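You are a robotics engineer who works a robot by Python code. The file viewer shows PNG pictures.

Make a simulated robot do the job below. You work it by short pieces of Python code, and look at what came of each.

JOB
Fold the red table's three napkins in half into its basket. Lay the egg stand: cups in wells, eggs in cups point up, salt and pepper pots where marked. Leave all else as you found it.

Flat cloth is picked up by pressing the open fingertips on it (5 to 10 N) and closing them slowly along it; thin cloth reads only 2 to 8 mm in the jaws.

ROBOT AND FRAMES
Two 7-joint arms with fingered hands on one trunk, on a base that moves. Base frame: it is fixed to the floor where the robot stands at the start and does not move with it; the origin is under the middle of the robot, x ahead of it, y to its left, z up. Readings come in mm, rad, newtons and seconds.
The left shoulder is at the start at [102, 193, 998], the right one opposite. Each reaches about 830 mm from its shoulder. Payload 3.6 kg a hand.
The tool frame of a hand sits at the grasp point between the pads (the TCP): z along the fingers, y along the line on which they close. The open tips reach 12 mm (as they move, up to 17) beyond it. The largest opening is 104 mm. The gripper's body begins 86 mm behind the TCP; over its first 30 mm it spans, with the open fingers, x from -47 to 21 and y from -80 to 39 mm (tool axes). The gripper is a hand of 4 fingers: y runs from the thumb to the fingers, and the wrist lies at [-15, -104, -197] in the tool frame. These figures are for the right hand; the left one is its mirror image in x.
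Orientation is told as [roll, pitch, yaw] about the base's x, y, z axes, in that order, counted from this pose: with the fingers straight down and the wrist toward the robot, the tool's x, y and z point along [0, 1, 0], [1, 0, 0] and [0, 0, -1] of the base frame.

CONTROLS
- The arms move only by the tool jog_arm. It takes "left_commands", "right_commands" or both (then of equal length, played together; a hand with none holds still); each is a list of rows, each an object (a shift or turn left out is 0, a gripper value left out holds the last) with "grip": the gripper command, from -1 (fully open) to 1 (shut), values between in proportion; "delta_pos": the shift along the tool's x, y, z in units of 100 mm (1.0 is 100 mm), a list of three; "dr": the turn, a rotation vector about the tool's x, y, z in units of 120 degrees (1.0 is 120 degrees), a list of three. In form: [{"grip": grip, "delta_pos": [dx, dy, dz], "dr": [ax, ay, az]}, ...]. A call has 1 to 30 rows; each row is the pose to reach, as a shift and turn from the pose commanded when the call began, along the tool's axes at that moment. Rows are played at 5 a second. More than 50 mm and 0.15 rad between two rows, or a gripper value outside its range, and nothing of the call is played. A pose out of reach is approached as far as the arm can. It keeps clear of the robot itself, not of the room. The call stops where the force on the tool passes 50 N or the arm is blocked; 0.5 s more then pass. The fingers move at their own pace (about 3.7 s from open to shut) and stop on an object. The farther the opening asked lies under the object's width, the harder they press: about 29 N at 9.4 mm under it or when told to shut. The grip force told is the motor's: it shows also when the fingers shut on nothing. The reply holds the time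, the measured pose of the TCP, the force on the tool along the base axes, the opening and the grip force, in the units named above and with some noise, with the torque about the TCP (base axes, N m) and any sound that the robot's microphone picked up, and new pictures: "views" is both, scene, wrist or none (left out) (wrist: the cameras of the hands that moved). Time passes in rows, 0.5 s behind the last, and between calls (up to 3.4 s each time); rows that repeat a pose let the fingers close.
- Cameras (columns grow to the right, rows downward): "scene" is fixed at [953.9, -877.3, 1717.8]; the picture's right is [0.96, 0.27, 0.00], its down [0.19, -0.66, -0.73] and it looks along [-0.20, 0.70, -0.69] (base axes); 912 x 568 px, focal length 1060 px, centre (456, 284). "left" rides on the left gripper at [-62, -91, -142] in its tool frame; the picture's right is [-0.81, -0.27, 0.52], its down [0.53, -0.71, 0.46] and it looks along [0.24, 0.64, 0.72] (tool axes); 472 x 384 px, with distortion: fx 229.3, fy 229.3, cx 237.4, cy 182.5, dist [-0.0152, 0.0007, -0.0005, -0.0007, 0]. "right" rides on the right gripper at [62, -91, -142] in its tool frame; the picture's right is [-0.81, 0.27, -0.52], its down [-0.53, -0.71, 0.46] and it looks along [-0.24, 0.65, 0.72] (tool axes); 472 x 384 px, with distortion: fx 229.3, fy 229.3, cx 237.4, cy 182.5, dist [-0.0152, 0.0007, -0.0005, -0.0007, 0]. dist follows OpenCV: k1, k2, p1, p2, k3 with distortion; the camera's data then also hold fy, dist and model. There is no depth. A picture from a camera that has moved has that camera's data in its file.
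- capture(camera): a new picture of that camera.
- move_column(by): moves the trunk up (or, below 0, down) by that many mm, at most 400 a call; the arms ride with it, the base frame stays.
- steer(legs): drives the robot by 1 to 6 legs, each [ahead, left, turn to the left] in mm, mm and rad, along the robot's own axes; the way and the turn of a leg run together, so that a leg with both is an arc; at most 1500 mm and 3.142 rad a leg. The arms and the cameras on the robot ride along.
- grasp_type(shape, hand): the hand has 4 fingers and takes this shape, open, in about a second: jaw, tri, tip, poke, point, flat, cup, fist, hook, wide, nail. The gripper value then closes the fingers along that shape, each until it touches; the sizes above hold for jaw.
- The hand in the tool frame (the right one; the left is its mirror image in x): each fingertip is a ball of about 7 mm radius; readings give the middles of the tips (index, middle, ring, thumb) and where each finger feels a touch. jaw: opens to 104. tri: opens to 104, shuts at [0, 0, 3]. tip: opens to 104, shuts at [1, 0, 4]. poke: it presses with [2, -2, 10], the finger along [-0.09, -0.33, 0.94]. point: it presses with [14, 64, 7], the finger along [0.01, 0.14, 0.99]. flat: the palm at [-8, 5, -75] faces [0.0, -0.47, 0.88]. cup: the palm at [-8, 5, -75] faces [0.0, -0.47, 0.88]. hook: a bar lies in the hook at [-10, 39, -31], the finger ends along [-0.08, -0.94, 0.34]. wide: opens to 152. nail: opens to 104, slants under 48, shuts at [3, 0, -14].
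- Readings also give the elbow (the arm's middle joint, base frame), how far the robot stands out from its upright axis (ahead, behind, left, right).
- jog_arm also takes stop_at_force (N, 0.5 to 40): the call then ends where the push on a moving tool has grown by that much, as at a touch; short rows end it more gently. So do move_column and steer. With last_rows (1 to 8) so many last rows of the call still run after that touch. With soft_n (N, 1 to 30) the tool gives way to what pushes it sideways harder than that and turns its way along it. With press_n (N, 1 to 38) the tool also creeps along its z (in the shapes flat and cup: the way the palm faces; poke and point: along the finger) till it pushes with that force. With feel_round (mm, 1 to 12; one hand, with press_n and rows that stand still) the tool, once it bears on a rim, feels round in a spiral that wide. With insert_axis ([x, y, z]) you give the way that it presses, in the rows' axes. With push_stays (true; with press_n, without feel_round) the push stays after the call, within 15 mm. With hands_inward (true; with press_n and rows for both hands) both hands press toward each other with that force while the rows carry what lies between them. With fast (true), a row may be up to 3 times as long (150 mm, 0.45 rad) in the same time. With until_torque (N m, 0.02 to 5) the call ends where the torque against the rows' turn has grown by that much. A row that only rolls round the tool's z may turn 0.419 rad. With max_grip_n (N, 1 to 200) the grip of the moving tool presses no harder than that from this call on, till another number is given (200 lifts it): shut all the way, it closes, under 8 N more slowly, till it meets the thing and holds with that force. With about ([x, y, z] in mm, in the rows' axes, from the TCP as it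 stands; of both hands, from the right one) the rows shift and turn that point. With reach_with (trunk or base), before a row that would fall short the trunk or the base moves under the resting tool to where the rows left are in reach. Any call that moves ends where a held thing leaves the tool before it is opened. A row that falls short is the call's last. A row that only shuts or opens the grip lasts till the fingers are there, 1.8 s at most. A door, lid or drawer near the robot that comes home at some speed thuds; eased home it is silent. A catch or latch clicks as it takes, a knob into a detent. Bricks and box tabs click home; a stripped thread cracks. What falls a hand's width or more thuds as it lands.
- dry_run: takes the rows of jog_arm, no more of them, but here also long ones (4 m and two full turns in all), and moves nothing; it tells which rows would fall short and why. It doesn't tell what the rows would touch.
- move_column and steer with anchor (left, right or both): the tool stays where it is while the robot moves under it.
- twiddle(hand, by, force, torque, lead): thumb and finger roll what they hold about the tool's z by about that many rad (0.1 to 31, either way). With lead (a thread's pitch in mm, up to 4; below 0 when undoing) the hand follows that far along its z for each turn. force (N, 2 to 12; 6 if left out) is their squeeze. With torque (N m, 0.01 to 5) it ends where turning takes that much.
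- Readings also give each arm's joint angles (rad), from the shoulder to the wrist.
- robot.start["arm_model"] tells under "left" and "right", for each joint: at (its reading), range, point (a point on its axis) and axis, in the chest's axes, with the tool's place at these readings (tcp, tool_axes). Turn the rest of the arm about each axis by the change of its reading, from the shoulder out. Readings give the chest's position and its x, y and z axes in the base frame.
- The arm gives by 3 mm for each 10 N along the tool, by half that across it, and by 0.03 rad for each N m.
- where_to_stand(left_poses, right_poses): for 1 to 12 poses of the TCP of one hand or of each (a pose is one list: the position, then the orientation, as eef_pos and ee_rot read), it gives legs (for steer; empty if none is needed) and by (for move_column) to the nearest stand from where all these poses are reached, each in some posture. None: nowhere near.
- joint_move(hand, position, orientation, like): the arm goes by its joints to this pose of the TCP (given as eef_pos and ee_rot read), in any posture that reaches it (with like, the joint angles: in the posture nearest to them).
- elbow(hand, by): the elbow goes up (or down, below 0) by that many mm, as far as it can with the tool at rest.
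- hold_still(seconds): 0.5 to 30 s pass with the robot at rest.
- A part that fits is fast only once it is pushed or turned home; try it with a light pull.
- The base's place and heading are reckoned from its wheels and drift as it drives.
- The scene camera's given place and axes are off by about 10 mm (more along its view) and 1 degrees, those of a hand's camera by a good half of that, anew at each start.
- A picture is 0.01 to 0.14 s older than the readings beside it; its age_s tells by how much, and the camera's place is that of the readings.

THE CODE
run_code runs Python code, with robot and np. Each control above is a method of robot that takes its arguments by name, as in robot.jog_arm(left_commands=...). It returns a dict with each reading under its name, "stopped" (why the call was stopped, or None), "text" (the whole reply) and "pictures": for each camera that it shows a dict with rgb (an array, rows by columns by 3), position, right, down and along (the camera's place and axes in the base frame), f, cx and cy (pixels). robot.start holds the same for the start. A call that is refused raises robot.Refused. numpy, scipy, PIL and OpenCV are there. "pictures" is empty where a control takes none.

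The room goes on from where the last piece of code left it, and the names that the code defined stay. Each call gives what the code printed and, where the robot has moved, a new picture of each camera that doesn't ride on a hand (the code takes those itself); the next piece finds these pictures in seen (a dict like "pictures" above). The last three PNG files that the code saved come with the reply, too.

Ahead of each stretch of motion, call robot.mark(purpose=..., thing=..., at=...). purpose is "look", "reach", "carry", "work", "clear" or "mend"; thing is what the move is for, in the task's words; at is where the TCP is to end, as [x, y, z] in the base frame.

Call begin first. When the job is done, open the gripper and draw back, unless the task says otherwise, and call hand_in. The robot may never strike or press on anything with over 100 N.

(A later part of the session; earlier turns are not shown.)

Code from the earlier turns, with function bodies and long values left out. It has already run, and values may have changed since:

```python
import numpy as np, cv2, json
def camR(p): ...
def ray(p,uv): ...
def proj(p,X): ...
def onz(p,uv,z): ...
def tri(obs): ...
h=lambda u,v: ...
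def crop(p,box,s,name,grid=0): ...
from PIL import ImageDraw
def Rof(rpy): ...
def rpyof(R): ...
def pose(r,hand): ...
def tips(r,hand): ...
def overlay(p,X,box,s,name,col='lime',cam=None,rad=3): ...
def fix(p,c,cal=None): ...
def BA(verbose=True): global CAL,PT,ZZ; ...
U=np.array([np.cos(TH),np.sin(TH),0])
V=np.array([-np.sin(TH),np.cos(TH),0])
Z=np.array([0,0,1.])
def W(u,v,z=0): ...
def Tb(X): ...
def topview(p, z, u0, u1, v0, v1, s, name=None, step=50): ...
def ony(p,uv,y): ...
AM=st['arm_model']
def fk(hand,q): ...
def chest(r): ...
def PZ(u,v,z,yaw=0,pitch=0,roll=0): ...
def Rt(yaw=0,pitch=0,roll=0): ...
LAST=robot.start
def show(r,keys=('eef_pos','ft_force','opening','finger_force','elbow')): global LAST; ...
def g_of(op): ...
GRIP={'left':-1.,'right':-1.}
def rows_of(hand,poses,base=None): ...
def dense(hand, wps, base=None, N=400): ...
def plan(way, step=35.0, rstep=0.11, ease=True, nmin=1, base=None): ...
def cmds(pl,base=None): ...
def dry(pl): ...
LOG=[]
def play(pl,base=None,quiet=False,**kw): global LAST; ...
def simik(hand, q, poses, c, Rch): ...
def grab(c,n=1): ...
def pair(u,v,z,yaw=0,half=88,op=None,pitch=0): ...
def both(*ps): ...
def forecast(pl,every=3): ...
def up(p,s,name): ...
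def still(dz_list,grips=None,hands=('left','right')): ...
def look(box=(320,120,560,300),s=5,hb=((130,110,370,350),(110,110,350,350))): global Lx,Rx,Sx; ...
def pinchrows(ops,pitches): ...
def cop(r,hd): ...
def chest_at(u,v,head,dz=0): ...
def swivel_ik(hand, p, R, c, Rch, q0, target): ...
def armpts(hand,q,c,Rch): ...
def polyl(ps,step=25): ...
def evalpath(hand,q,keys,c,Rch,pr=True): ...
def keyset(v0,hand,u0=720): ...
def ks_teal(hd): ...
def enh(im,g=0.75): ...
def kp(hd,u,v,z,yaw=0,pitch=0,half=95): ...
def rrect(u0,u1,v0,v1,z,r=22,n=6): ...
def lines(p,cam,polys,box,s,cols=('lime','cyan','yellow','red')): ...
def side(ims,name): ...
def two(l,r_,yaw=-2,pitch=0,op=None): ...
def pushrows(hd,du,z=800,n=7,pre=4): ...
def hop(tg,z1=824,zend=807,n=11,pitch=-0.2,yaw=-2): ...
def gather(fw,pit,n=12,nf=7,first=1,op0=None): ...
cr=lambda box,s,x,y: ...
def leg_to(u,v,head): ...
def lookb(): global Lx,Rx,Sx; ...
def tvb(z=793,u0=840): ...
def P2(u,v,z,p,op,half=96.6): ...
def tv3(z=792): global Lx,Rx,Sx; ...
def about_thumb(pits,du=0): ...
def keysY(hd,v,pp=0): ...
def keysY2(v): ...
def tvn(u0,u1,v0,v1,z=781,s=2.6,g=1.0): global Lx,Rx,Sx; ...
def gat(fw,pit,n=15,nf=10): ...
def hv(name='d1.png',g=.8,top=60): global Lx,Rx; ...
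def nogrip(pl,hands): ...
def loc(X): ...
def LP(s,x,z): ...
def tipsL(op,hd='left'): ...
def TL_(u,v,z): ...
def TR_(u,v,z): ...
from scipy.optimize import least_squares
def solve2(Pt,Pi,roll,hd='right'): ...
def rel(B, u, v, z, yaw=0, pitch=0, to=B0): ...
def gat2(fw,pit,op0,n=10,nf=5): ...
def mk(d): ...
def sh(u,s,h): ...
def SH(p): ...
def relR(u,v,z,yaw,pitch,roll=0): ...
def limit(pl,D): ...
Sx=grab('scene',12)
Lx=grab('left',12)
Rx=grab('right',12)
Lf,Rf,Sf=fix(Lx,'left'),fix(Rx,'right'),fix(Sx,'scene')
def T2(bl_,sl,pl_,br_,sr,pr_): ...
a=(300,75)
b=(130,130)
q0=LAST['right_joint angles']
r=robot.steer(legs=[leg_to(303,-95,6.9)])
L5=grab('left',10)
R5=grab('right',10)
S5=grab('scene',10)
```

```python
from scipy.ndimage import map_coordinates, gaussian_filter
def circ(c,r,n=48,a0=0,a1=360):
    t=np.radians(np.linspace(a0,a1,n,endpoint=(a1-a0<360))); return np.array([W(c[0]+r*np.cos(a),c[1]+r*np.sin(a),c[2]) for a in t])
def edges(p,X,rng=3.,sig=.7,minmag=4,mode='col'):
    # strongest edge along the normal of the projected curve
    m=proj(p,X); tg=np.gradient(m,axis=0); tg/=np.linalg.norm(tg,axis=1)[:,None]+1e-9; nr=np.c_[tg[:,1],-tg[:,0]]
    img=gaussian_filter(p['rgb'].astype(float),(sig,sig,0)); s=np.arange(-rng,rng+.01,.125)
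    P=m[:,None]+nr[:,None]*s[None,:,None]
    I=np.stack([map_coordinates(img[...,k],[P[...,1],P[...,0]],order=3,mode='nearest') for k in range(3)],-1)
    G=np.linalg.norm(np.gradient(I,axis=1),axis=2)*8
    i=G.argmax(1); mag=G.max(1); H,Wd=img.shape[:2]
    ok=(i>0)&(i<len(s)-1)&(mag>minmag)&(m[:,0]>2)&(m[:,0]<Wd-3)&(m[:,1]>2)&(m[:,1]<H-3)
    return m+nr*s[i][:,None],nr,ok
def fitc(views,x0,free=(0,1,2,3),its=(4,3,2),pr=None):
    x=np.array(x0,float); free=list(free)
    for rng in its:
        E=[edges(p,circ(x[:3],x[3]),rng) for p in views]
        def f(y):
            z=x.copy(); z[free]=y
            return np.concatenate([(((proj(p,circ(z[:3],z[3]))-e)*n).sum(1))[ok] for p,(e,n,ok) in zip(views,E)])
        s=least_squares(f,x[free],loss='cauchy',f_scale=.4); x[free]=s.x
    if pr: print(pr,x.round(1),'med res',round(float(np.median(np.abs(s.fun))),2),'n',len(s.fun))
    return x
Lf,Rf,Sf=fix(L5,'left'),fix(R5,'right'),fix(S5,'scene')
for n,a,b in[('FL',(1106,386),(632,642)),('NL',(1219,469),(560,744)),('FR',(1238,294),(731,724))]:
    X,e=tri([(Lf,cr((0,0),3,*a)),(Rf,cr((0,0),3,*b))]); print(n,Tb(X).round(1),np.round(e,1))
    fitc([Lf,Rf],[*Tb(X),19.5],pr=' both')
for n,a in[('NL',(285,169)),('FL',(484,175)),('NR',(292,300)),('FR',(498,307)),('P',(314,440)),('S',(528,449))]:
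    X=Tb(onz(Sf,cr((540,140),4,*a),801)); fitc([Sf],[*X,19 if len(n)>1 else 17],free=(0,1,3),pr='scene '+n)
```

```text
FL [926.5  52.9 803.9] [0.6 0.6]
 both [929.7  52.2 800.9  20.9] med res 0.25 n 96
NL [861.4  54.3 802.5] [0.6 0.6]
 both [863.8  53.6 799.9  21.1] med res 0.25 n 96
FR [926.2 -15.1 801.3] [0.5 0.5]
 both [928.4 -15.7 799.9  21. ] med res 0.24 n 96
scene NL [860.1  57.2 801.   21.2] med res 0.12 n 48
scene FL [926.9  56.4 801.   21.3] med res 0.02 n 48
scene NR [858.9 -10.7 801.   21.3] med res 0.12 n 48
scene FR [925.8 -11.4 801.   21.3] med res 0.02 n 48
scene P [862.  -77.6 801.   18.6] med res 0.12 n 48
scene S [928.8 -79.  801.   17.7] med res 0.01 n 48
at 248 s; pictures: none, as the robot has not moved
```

```python
def sil(p,c,prof,n=60):
    # outline (convex) of a body of revolution: support points for n picture directions. prof: list of (r,z)
    t=np.linspace(0,2*np.pi,72,endpoint=False); pr_=np.array(prof,float)
    X=((c[0]+pr_[:,0,None]*np.cos(t))[...,None]*U+(c[1]+pr_[:,0,None]*np.sin(t))[...,None]*V+(pr_[:,1,None]+0*t)[...,None]*Z).reshape(-1,3)
    m=proj(p,X); h=cv2.convexHull(m.astype(np.float32))[:,0].astype(float)
    h=np.r_[h,h[:1]]; s=np.r_[0,np.cumsum(np.linalg.norm(np.diff(h,axis=0),axis=1))]; ss=np.linspace(0,s[-1],n,endpoint=False)
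    return np.c_[np.interp(ss,s,h[:,0]),np.interp(ss,s,h[:,1])],m
def edges2(p,m,rng,minmag=4,sig=.7):
    tg=np.roll(m,-1,0)-np.roll(m,1,0); tg/=np.linalg.norm(tg,axis=1)[:,None]+1e-9; nr=np.c_[tg[:,1],-tg[:,0]]
    if ((m-m.mean(0))*nr).sum()<0: nr=-nr
    img=gaussian_filter(p['rgb'].astype(float),(sig,sig,0)); s=np.arange(-rng,rng+.01,.125)
    P=m[:,None]+nr[:,None]*s[None,:,None]
    I=np.stack([map_coordinates(img[...,k],[P[...,1],P[...,0]],order=3,mode='nearest') for k in range(3)],-1)
    if p.get('chroma',False): I=I/(I.sum(-1,keepdims=True)+30)*300
    G=np.linalg.norm(np.gradient(I,axis=1),axis=2)*8
    i=G.argmax(1); mag=G.max(1); H,Wd=img.shape[:2]
    ok=(i>0)&(i<len(s)-1)&(mag>minmag)&(m[:,0]>2)&(m[:,0]<Wd-3)&(m[:,1]>2)&(m[:,1]<H-3)
    if 'mask' in p: ok&=~p['mask'][np.clip(m[:,1].round().astype(int),0,H-1),np.clip(m[:,0].round().astype(int),0,Wd-1)]
    return m+nr*s[i][:,None],nr,ok
def fitb(views,x0,proff,free,its=(4,3,2),pr=None):
    x=np.array(x0,float); free=list(free)
    for rng in its:
        E=[edges2(p,sil(p,x[:2],proff(x))[0],rng) for p in views]
        def f(y):
            z=x.copy(); z[free]=y; o=[]
            for p,(e,n,ok) in zip(views,E):
                m=sil(p,z[:2],proff(z))[1]; o.append(((m@n.T).max(0)-(e*n).sum(1))[ok])
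            return np.concatenate(o)
        s=least_squares(f,x[free],loss='cauchy',f_scale=.4,diff_step=None,x_scale=1.); x[free]=s.x
    if pr: print(pr,x.round(1),'med res',round(float(np.median(np.abs(s.fun))),2),'n',len(s.fun))
    return x
def drawb(p,bodies,box,s,name=None,g=1.):
    im=enh(crop(p,box,s,None),g); d=ImageDraw.Draw(im)
    for c,prof in bodies:
        for u,v in sil(p,c,prof)[0]:
            x,y=(u-box[0]+.5)*s,(v-box[1]+.5)*s; d.ellipse([x-1.5,y-1.5,x+1.5,y+1.5],fill='lime')
    if name: im.save(name)
    return im
cupP=lambda x:[(x[4],x[2]),(x[5],x[2]+x[3]-1.5),(x[5]-1,x[2]+x[3])]   # u,v,z0,h,rb,rt
potP=lambda x:[(x[4]-1,x[2]),(x[4],x[2]+2),(x[5],x[2]+x[3]*.6),(x[5]*.93,x[2]+x[3]*.82),(x[6],x[2]+x[3])]
def eggP(x):  # u,v,z of equator,r,upper,lower
    t=np.radians(np.linspace(-90,90,25)); return [(x[3]*np.cos(a),x[2]+np.sin(a)*(x[4] if a>0 else x[5])) for a in t]
Bd=[];CUP={}
for n,a in[('A',(873,606)),('B',(398,793)),('C',(713,998)),('D',(897,1245))]:
    X=Tb(onz(Sf,cr((540,140),4,*a),823)); x=fitb([Sf],[X[0],X[1],780,43,18,23],cupP,(0,1,3,4,5),pr='cup '+n); Bd.append((x[:2],cupP(x)));CUP[n]=x
POT={}
for n,a in[('salt',(368,591)),('pepper',(825,737))]:
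    X=Tb(onz(Sf,cr((540,140),4,*a),841)); x=fitb([Sf],[X[0],X[1],780,61,16,16,11],potP,(0,1,3,4,5,6),pr=n); Bd.append((x[:2],potP(x)));POT[n]=x
EGG={}
for n,a in[('NL',(210,1080)),('FL',(448,1090)),('NR',(217,1275)),('FR',(466,1285))]:
    X=Tb(onz(Sf,cr((540,140),4,*a),815)); x=fitb([Sf],[X[0],X[1],815,22,33,24],eggP,(0,1,3,4),pr='egg '+n); Bd.append((x[:2],eggP(x)));EGG[n]=x
drawb(Sf,Bd,(540,270,820,520),6,'c1.png');
```

```text
cup A [1019.5 -166.3  780.    44.9   18.3   21.6] med res 0.37 n 50
cup B [ 873.9 -248.3  780.    46.1   18.1   21.5] med res 0.17 n 57
cup C [ 954.1 -319.9  780.    45.    18.2   22.4] med res 0.25 n 56
cup D [ 990.6 -400.4  780.    45.7   18.4   22. ] med res 0.24 n 55
salt [ 868.2 -183.5  780.    61.7   15.8   16.     8.2] med res 0.24 n 56
pepper [ 991.8 -238.2  780.    59.8   14.6   15.4   12.1] med res 0.13 n 60
egg NL [ 817.  -349.5  815.    21.5   33.6   24. ] med res 0.25 n 58
egg FL [ 880.1 -349.7  815.    21.6   33.3   24. ] med res 0.15 n 55
egg NR [ 816.4 -412.5  815.    21.6   32.9   24. ] med res 0.26 n 58
egg FR [ 879.7 -412.7  815.    21.7   32.2   24. ] med res 0.28 n 59
at 248 s; pictures: c1.png
```

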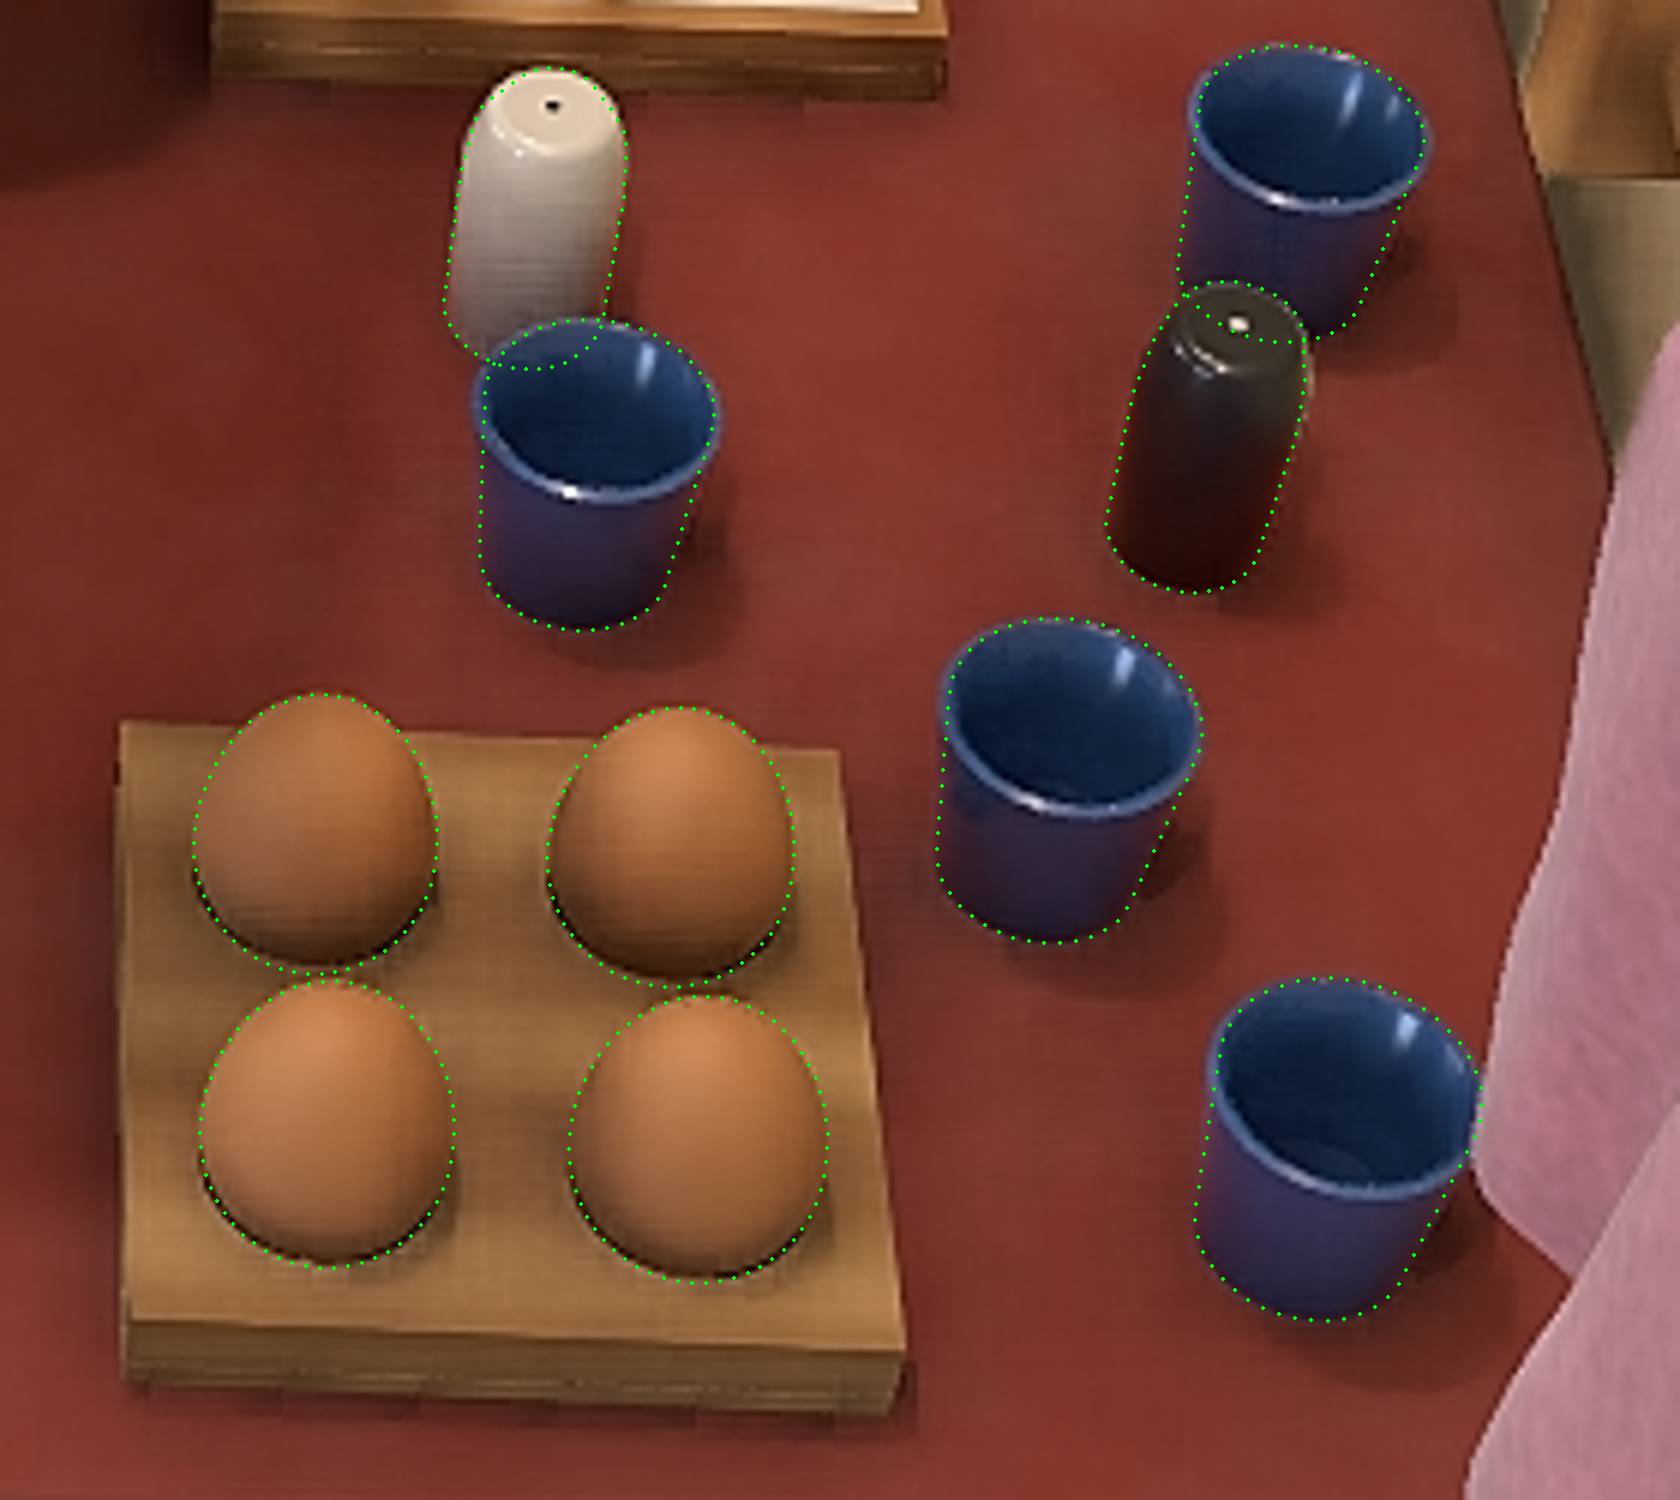

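```python
robot.mark(purpose='reach',thing='cups',at=W(830,50,956).tolist())
r=robot.grasp_type(shape='tri',hand='right'); LOG.append(r); show(r); GRIP['right']=-1.
print(r['right_fingertips'])
print(r['text'])
Rx=grab('right',5); enh(crop(Rx,(0,0,472,384),3,None),.8).save('c1.png')
```

```text
t 249.0 stopped None
left uvz [819.8 235.  954.4] rot [ 0.  -2.  -5.2] F [-0.1  0.2 -0.5] open 58.6 gf 0.0 elbow [527.  261.9 924. ]
right uvz [829.6  49.1 955.8] rot [ 0.2 -2.   9.7] F [ 0.7 -0.4  0.5] open 103.4 gf 0.0 elbow [ 711.8 -273.3 1151. ]
base uv [295.4 -94.3] head 6.9 chest [ 359.5  -86.8 1144.9] out [620.0, 270.0, 390.0, 280.0]
[[8.4, 57.2, 3.5], [-9.4, 59.6, 4.2], [-24.7, -7.5, -53.5], [-0.2, -58.2, 1.9]]
time: 249.0
left_eef_pos: [742.0, 420.4, 954.4]
left_ee_rot: [0.002, -0.035, 0.145]
left_ft_force: [-0.2, 0.2, -0.5]
left_wrist_torque: [-0.02, -0.08, -0.01]
left_opening: 58.6
left_finger_force: 0.0
left_shape: jaw
left_fingertips: [[-6.0, 36.2, 4.3], [11.5, 37.3, 4.3], [27.3, 37.0, 0.7], [0.6, -37.5, 3.0]]
left_joint angles: [1.162, 0.443, 0.037, 1.939, 0.6, -1.859, 0.005]
left_elbow: [451.0, 378.0, 924.0]
right_eef_pos: [795.0, 242.0, 955.8]
right_ee_rot: [0.0, -0.035, 0.405]
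right_ft_force: [0.8, -0.2, 0.5]
right_wrist_torque: [-0.01, 0.12, 0.06]
right_opening: 103.4
right_finger_force: 0.0
right_shape: tri
right_fingertips: [[8.4, 57.2, 3.5], [-9.4, 59.6, 4.2], [-24.7, -7.5, -53.5], [-0.2, -58.2, 1.9]]
right_joint angles: [2.155, 0.201, -1.583, 1.721, -2.199, 1.497, -1.646]
right_elbow: [756.0, -99.0, 1151.0]
trunk travel left (down, up): [-368.0, 168.0]
robot x, y, heading: [309.3, -22.5, 0.357]
stands out: [620.0, 270.0, 390.0, 280.0]
chest position: [369.8, -0.2, 1144.9]
chest axes: [[0.8084, 0.2971, -0.5081], [-0.345, 0.9386, 0.0], [0.4769, 0.1753, 0.8613]]
at 249 s; pictures: scene, c1.png
```

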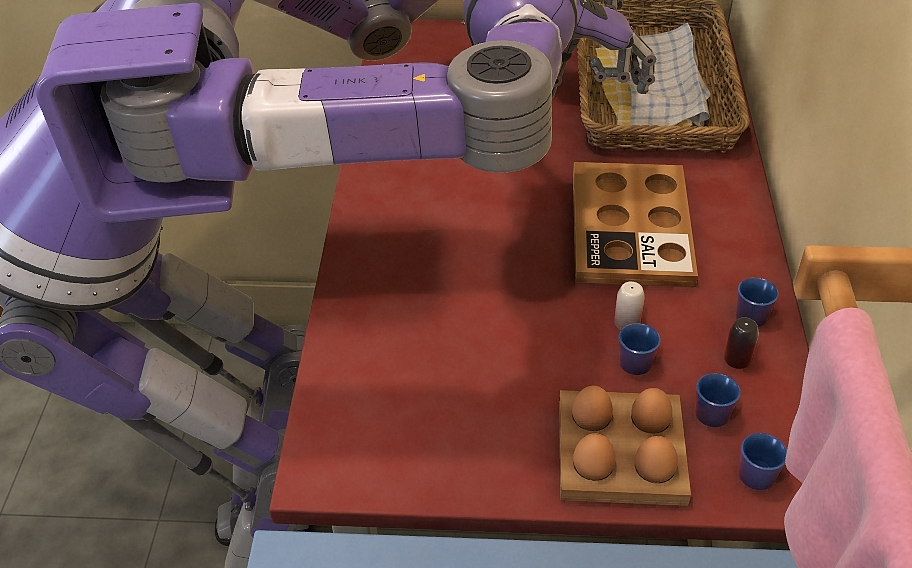

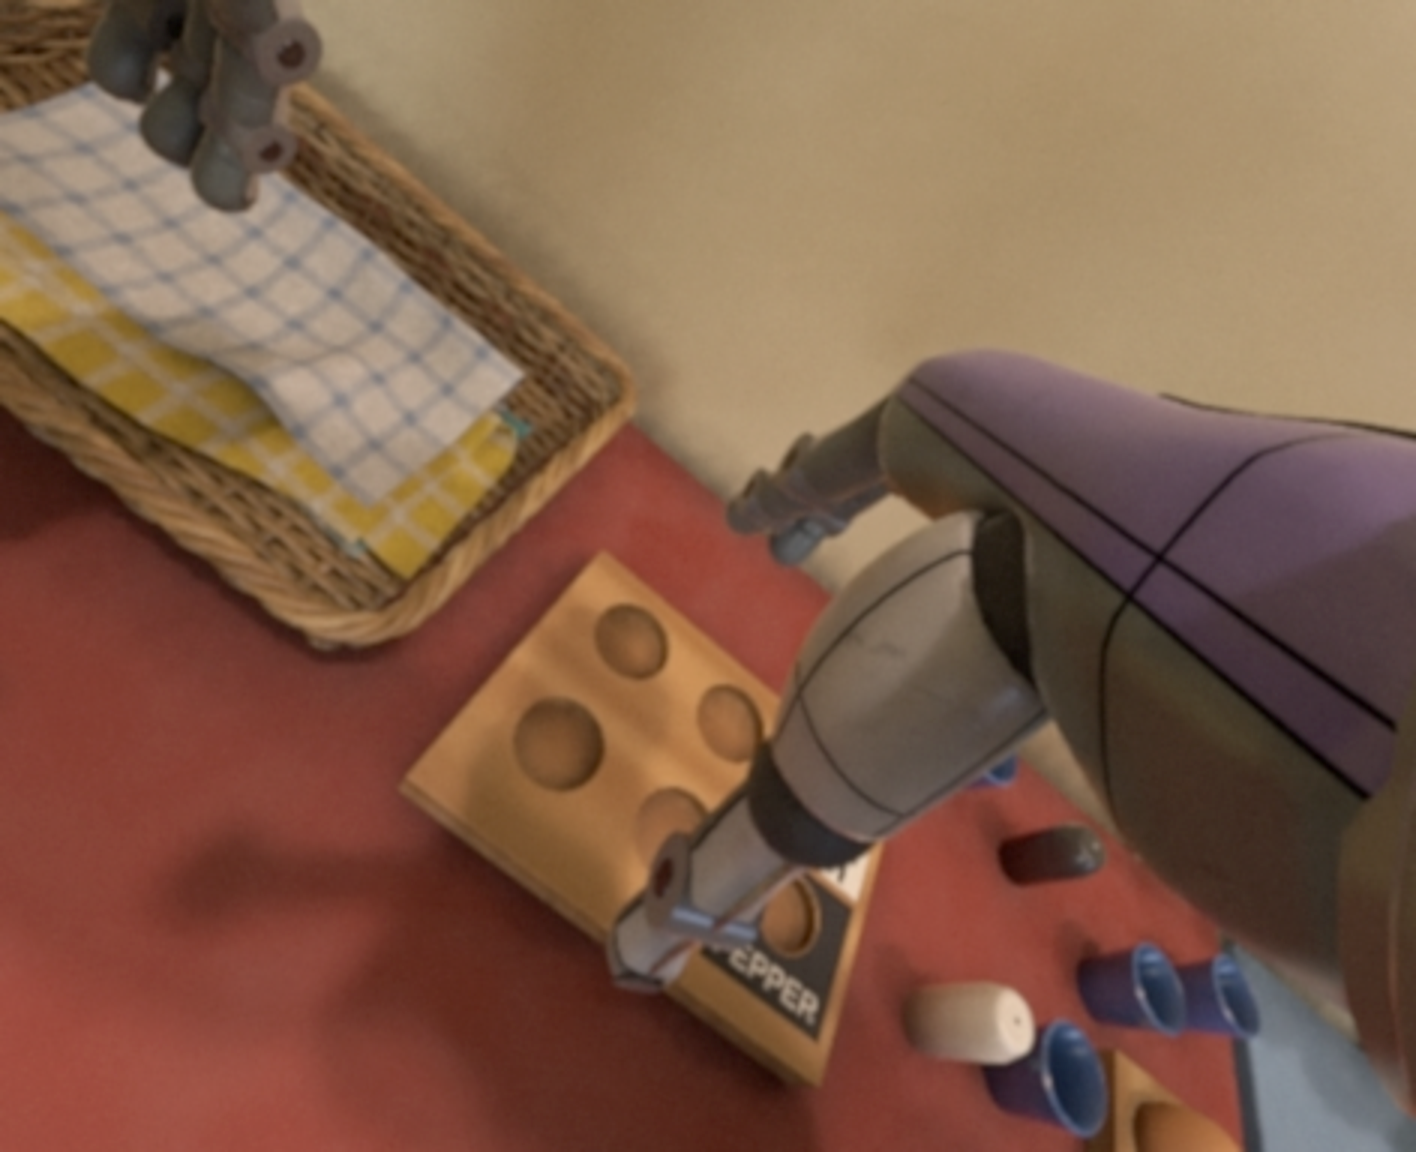

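```python
Rf=fix(grab('right',8),'right'); Lf=fix(grab('left',8),'left')
WELL={}
for n,x0 in[('FL',(929.7,52.2)),('NL',(863.8,53.6)),('FR',(928.4,-15.7))]:
    WELL[n]=fitc([Lf,Rf],[*x0,800.3,21.1],free=(0,1),pr=n+' both'); fitc([Rf],[*x0,800.3,21.1],free=(0,1),pr='   right only'); fitc([Lf],[*x0,800.3,21.1],free=(0,1),pr='   left only')
off=np.array([3.3,-4.6]); Bd=[]
for n in 'BC':
    x=CUP[n].copy(); x[:2]+=off; x[3:]=[45.5,18.3,22.8]; y=fitb([Rf],x,cupP,(0,1),its=(3,2),pr='cup '+n); print('   diff to scene',(y-CUP[n])[:2].round(1)); Bd.append((y[:2],cupP(y)))
for n in POT:
    x=POT[n].copy(); x[:2]+=off; y=fitb([Rf],x,potP,(0,1),its=(3,2),pr=n); print('   diff to scene',(y-POT[n])[:2].round(1)); Bd.append((y[:2],potP(y)))
drawb(Rf,Bd,(280,240,440,384),7,'c1.png',.8)
# back edge of the table / foot of the wall
for a in[(640,428),(720,500),(810,578)]: print('table edge',Tb(onz(Rf,cr((0,0),3,*a),780)).round())
```

```text
FL both [930.1  52.  800.3  21.1] med res 0.27 n 96
   right only [929.1  52.1 800.3  21.1] med res 0.11 n 48
   left only [930.6  51.9 800.3  21.1] med res 0.12 n 48
NL both [863.5  53.9 800.3  21.1] med res 0.25 n 96
   right only [862.5  53.8 800.3  21.1] med res 0.01 n 48
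   left only [863.9  53.8 800.3  21.1] med res 0.12 n 48
FR both [928.2 -15.4 800.3  21.1] med res 0.25 n 91
   right only [927.2 -15.4 800.3  21.1] med res 0.12 n 43
   left only [928.6 -15.5 800.3  21.1] med res 0.12 n 48
cup B [ 874.3 -255.8  780.    45.5   18.3   22.8] med res 0.71 n 41
   diff to scene [ 0.4 -7.5]
cup C [ 950.9 -322.8  780.    45.5   18.3   22.8] med res 0.3 n 59
   diff to scene [-3.1 -2.9]
salt [ 867.8 -190.1  780.    61.7   15.8   16.     8.2] med res 0.3 n 54
   diff to scene [-0.4 -6.6]
pepper [ 990.2 -242.7  780.    59.8   14.6   15.4   12.1] med res 0.22 n 58
   diff to scene [-1.6 -4.5]
table edge [1082.  125.  780.]
table edge [1078.   52.  780.]
table edge [1076.  -31.  780.]
at 249 s; pictures: c1.png
```

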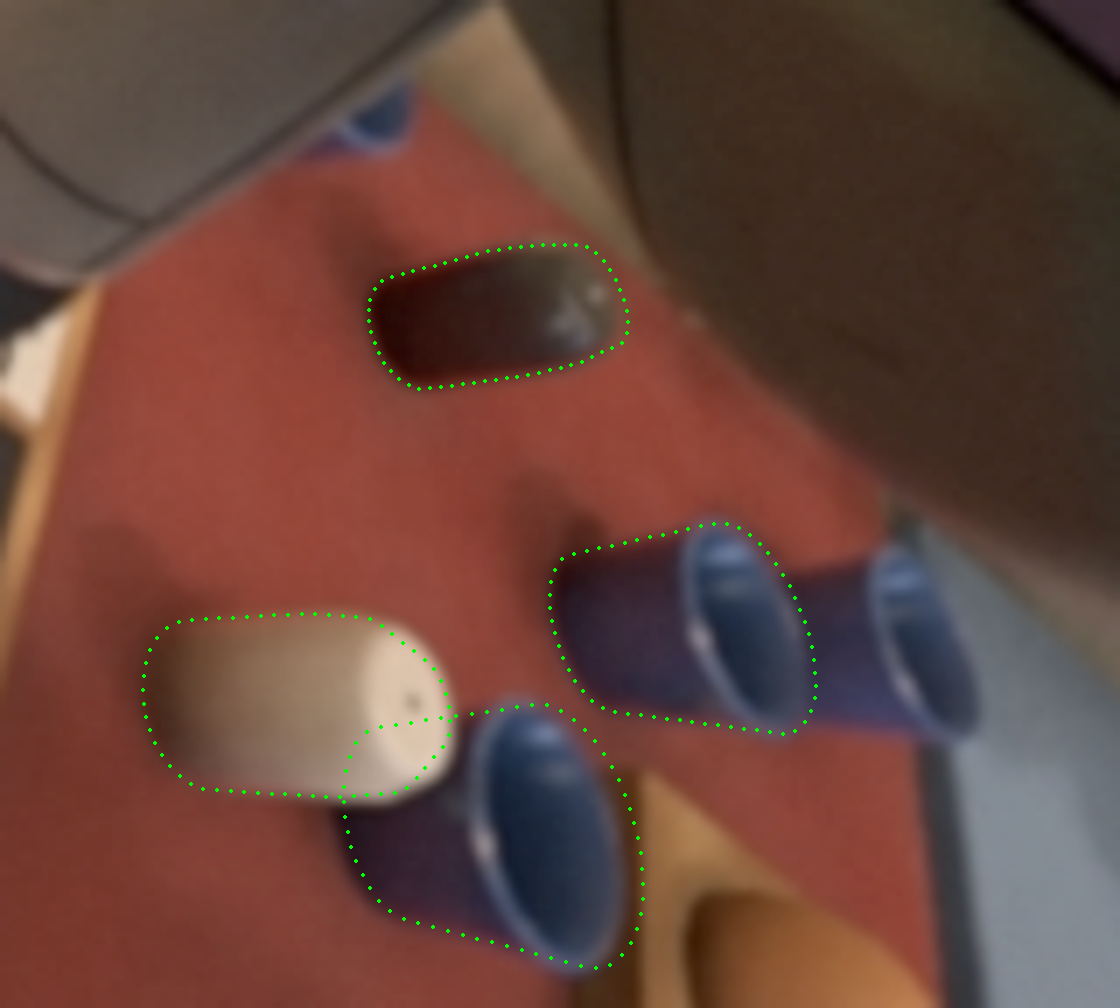

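```python
robot.mark(purpose='reach',thing='cup',at=W(1019,-171,812).tolist())
pl=plan({'right':[(W(950,-95,925),Rt(32,0),g_of(76)),(W(1017,-170,872),Rt(48,0),g_of(60))]},step=36,rstep=.11)
dry(pl); forecast(pl,2)
```

```text
dry: 11 rows right hand would fall short: row 9, 10, 11 (row 9: joint 7 at its end (1 is at the shoulder); short by 23.0 mm and 0.07 rad; another posture of the arm reaches the last pose; with reach_with the robot looks for a place from which the rows are in reach)
right fingertips at the last pose, as now bent (base frame): [[1048.0, 129.0, 869.0], [1064.0, 121.0, 868.0], [1047.0, 54.0, 925.0], [1000.0, 21.0, 870.0]]
right elbow [[712, -290, 1150], [705, -340, 1144], [696, -376, 1134], [689, -394, 1122], [690, -387, 1103], [695, -366, 1086], [695, -366, 1086]] err 175.7 q [1.91, 0.5, -1.38, 0.88, -1.5, 0.94, -3.0]
at 249 s; pictures: scene
```

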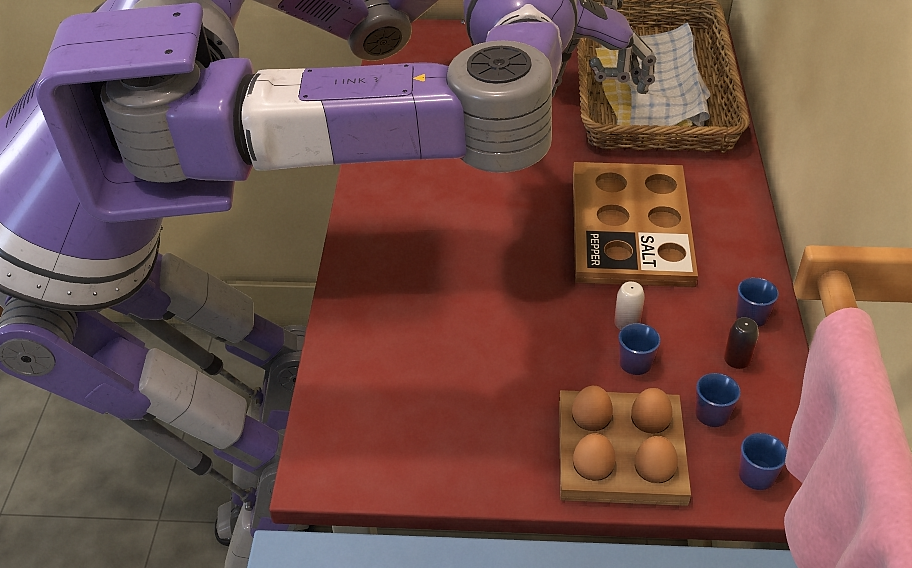

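```python
print(np.array(AM['right']['range']).round(2).tolist())
c,Rch=chest(LAST); q0=np.array(LAST['right_joint angles']); lim=np.array(AM['right']['range'])
def reachq(q,p,R,start=None):
    a=start or pose(LAST,'right'); o=simik('right',q,polyl([a,(p,R)]),c,Rch); return o[-1]
PL={'A':(1019,-171,812),'B':(874,-254,812),'C':(952,-324,812),'D':(988,-405,812),'FL':(929,52,820),'NL':(863,54,820),'FR':(928,-15,820),'NR':(861,-14,820),'eNL':(815,-354,818),'eFR':(877,-417,818),'pep':(991,-243,820),'S':(930,-83,830),'P':(864,-82,830)}
for n,p in PL.items():
    s=''
    for yaw in(-60,-45,-30,-15,0,15,30,45):
        q,el,e=reachq(q0,W(*p),Rt(yaw,0)); mg=np.minimum(q-lim[:,0],lim[:,1]-q)
        s+=f' {yaw}:'+(f'{mg.min():.2f}(j{mg.argmin()+1})' if e<1 else '--')
    print(n,s)
```

```text
[[-1.15, 2.97], [-0.4, 2.57], [-2.57, 2.57], [0.03, 2.51], [-2.86, 2.86], [-2.01, 2.01], [-3.0, 3.0]]
A  -60:0.38(j4) -45:0.58(j5) -30:0.57(j5) -15:0.58(j5) 0:0.66(j5) 15:0.51(j7) 30:0.00(j7) 45:--
B  -60:0.25(j6) -45:0.39(j6) -30:0.43(j5) -15:0.40(j5) 0:0.42(j5) 15:0.53(j5) 30:0.46(j7) 45:--
C  -60:0.47(j6) -45:0.53(j5) -30:0.51(j5) -15:0.53(j5) 0:0.64(j5) 15:0.42(j7) 30:-- 45:--
D  -60:0.60(j5) -45:0.58(j5) -30:0.60(j5) -15:0.70(j5) 0:0.46(j7) 15:-- 30:-- 45:--
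FL  -60:-- -45:-- -30:0.19(j2) -15:0.32(j2) 0:0.42(j2) 15:0.50(j2) 30:0.56(j2) 45:0.28(j7)
NL  -60:0.05(j2) -45:0.19(j2) -30:0.30(j2) -15:0.40(j2) 0:0.49(j5) 15:0.49(j5) 30:0.56(j5) 45:0.62(j7)
FR  -60:0.19(j2) -45:0.34(j2) -30:0.46(j2) -15:0.52(j5) 0:0.51(j5) 15:0.56(j5) 30:0.70(j5) 45:0.26(j7)
NR  -60:0.12(j6) -45:0.21(j6) -30:0.33(j6) -15:0.48(j6) 0:0.46(j5) 15:0.46(j5) 30:0.54(j5) 45:0.59(j7)
eNL  -60:0.30(j6) -45:0.43(j4) -30:0.36(j5) -15:0.35(j5) 0:0.40(j4) 15:0.46(j4) 30:0.15(j7) 45:--
eFR  -60:0.50(j6) -45:0.48(j5) -30:0.46(j5) -15:0.51(j5) 0:0.66(j5) 15:0.25(j7) 30:-- 45:--
pep  -60:0.46(j6) -45:0.56(j5) -30:0.54(j5) -15:0.56(j5) 0:0.65(j5) 15:0.50(j7) 30:-- 45:--
S  -60:0.25(j6) -45:0.35(j6) -30:0.48(j6) -15:0.51(j5) 0:0.52(j5) 15:0.58(j5) 30:0.63(j7) 45:0.16(j7)
P  -60:0.10(j6) -45:0.20(j6) -30:0.34(j6) -15:0.48(j5) 0:0.45(j5) 15:0.47(j5) 30:0.57(j5) 45:0.48(j7)
at 249 s; pictures: none, as the robot has not moved
```

```python
robot.mark(purpose='reach',thing='cup',at=W(1019,-171,814).tolist())
pl=plan({'right':[(W(945,-90,925),Rt(-22,0),g_of(76)),(W(1017,-170,872),Rt(-43,0),g_of(60))]},step=36,rstep=.12)
r=dry(pl)
if 'every row' in r['text']:
    r=play(pl)
    Rx=grab('right',6); Rf=fix(Rx,'right')
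    x=CUP['A'].copy(); x[:2]=[1019,-171]; x[3:]=[45.5,18.3,22.8]
    drawb(Rf,[(x[:2],cupP(x))],(0,0,472,384),3,'c1.png',.8); print(r['right_fingertips'])
```

```text
dry: 11 rows every row is in reach
right fingertips at the last pose, as now bent (base frame): [[1083.0, 53.0, 869.0], [1075.0, 36.0, 868.0], [1009.0, 55.0, 925.0], [977.0, 102.0, 870.0]]
t 251.7 stopped None
left uvz [819.8 235.1 954.4] rot [ 0.  -2.  -5.2] F [-0.2  0.1 -0.5] open 58.6 gf 0.0 elbow [527.  261.9 924. ]
right uvz [1016.9 -170.6  871.6] rot [  0.3   0.  -42.9] F [ 0.7 -0.3  0.3] open 55.9 gf 0.1 elbow [ 710.3 -296.6 1106. ]
base uv [295.4 -94.3] head 6.9 chest [ 359.5  -86.7 1144.9] out [750.0, 270.0, 390.0, 320.0]
  > right joints allow a turn about the tool's z of: [0.349, -1.222]
[[7.9, 34.8, 4.4], [-9.4, 35.8, 4.1], [-26.1, -7.1, -56.6], [-0.4, -33.8, 4.0]]
at 252 s; pictures: scene, c1.png
```

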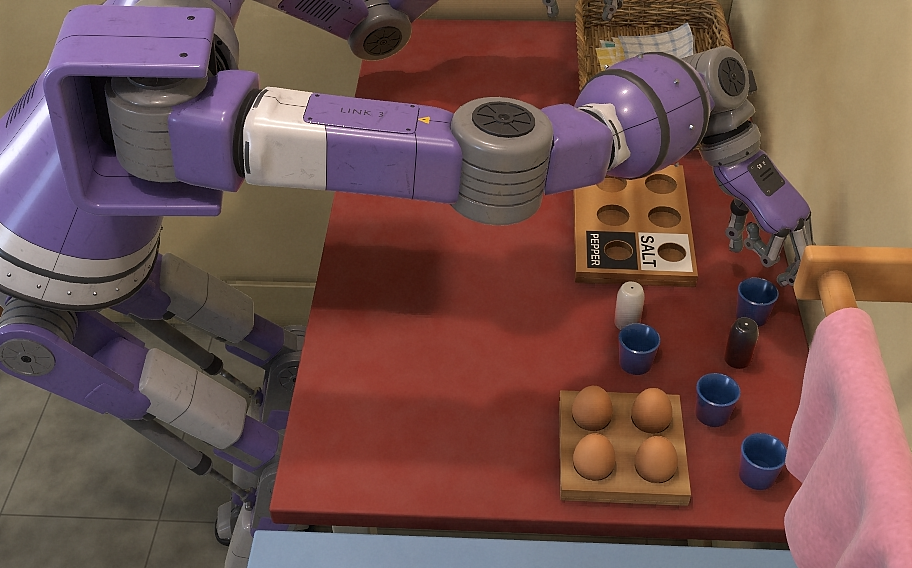

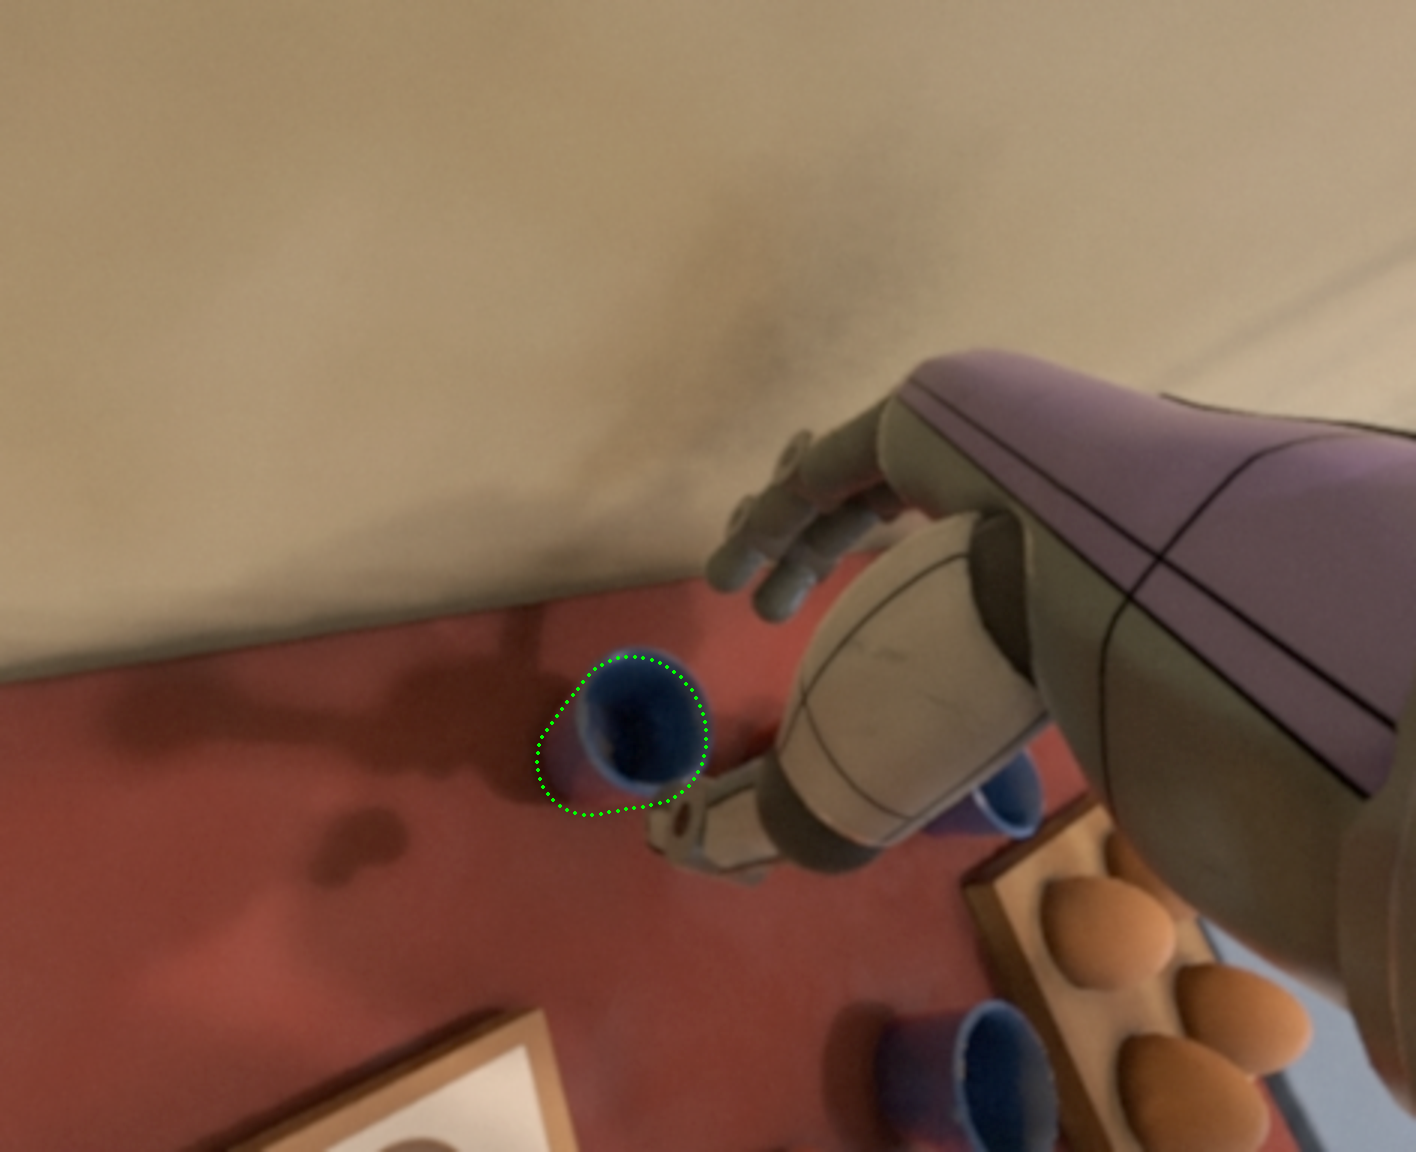

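```python
def handmask(p):
    m=np.zeros((384,472),np.uint8)
    poly=np.array([(700,570),(730,505),(790,425),(820,430),(880,395),(920,350),(980,340),(1416,400),(1416,1100),(1300,975),(1170,900),(1090,790),(1040,735),(880,860),(830,885),(780,870),(755,895),(690,880),(635,845),(640,790),(700,770),(755,750),(790,680),(800,620),(760,630),(710,600)])/3
    cv2.fillPoly(m,[poly.round().astype(np.int32)],1); p['mask']=m>0; return p
Rf=handmask(dict(Rf)); Rf['chroma']=True
Bd=[]
x=CUP['A'].copy(); x[:2]=[1021,-171]; x[3:]=[45.5,18.3,22.8]
yA=fitb([Rf],x,cupP,(0,1),pr='A'); Bd.append((yA[:2],cupP(yA))); print((yA-CUP['A'])[:2])
y=fitb([Rf],yA,cupP,(0,1,3,4,5),pr='A free')
x=CUP['B'].copy(); x[:2]+=[1,-4]; x[3:]=[45.5,18.3,22.8]
y=fitb([Rf],x,cupP,(0,1),pr='B'); Bd.append((y[:2],cupP(y))); print((y-CUP['B'])[:2])
for n in('NL','FL'):
    x=EGG[n].copy(); x[:2]+=[0,0]; x[2]=811; Bd.append((x[:2],eggP(x)))
drawb(Rf,Bd,(160,190,472,384),5,'c1.png',.7)
for a in[(20,683),(360,628),(700,577)]: print('table edge',Tb(onz(Rf,cr((0,0),3,*a),780)).round())
RA=Rf
```

```text
A [1021.6 -174.1  780.    45.5   18.3   22.8] med res 0.48 n 44
[ 2.1 -7.9]
A free [1021.3 -175.4  780.    42.6   19.5   23.9] med res 0.45 n 43
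B [ 874.8 -254.6  780.    45.5   18.3   22.8] med res 0.43 n 38
[ 0.9 -6.3]
table edge [1082.  -29.  780.]
table edge [1082. -109.  780.]
table edge [1080. -248.  780.]
at 252 s; pictures: c1.png
```

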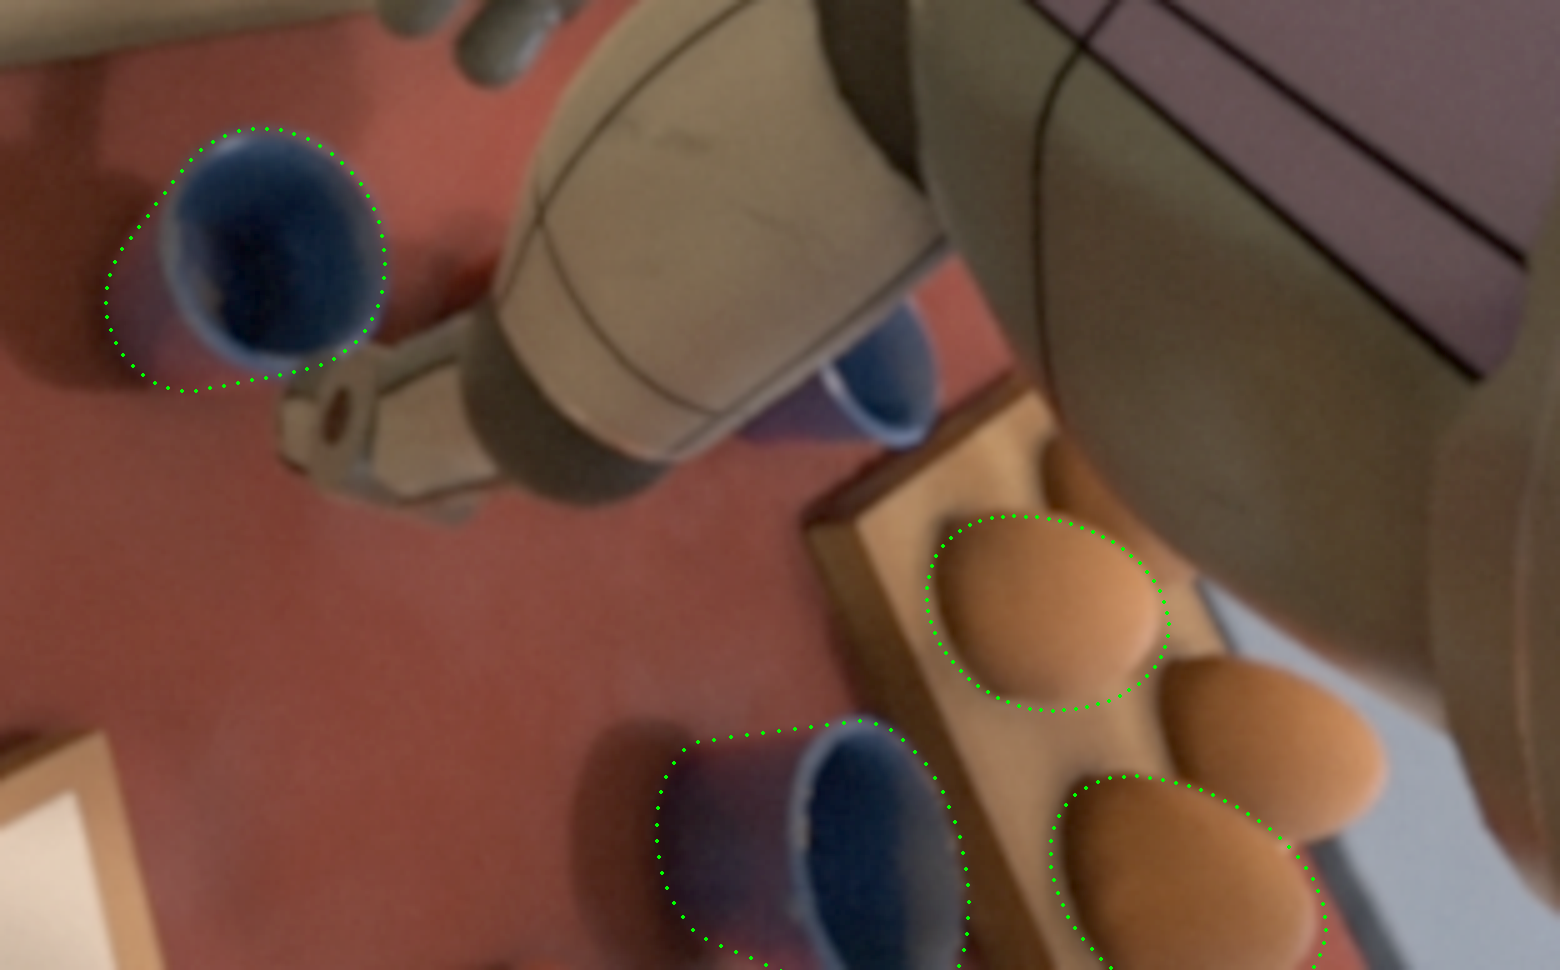

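```python
def cen(r,hd='right'):
    t=Tb(tips(r,hd))[[0,1,3]]; A=2*(t[1:,:2]-t[0,:2]); b=(t[1:,:2]**2).sum(1)-(t[0,:2]**2).sum(); cc=np.linalg.solve(A,b)
    return cc.round(1),round(float(np.linalg.norm(t[0,:2]-cc)),1),t[:,2].round(1)
def touch(r): print([l for l in r['text'].split('\n') if 'touch' in l or 'sound' in l])
Rg=Rt(-43,0)
pl=plan({'right':[(W(1021.3,-173,846),Rg,g_of(62)),(W(1021.3,-173,814),Rg,g_of(60))]},step=20)
pl['right'].append((pl['right'][-1][0],Rg,1.0))
r=play(pl,max_grip_n=8); print(cen(r),r['right_fingertips'])
Rx=grab('right',4); enh(crop(Rx,(150,110,350,330),5,None),.7).save('c1.png')
```

```text
t 254.8 stopped None
left uvz [819.9 234.9 954.4] rot [ 0.  -2.  -5.2] F [-0.2  0.3 -0.6] open 58.6 gf 0.1 elbow [527.  261.9 924. ]
right uvz [1021.  -172.9  813.8] rot [ -0.3   0.3 -42.8] F [ 1.3 -0.4  0.7] open 36.7 gf 8.0 elbow [ 706.7 -277.2 1076. ]
base uv [295.4 -94.3] head 6.9 chest [ 359.5  -86.8 1144.9] out [750.0, 270.0, 390.0, 300.0]
  > right_touch: [[8.7, 19.0, 3.8], [-8.5, 20.4, 3.0], -, [-0.7, -22.2, 2.9]]
  > right joints allow a turn about the tool's z of: [0.175, -1.222]
(array([1019. , -173.2]), 27.6, array([810. , 810.5, 810.3])) [[9.1, 24.2, 3.7], [-9.0, 25.3, 3.3], [-25.5, -7.4, -59.8], [0.5, -28.8, 3.6]]
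at 255 s; pictures: scene, c1.png
```

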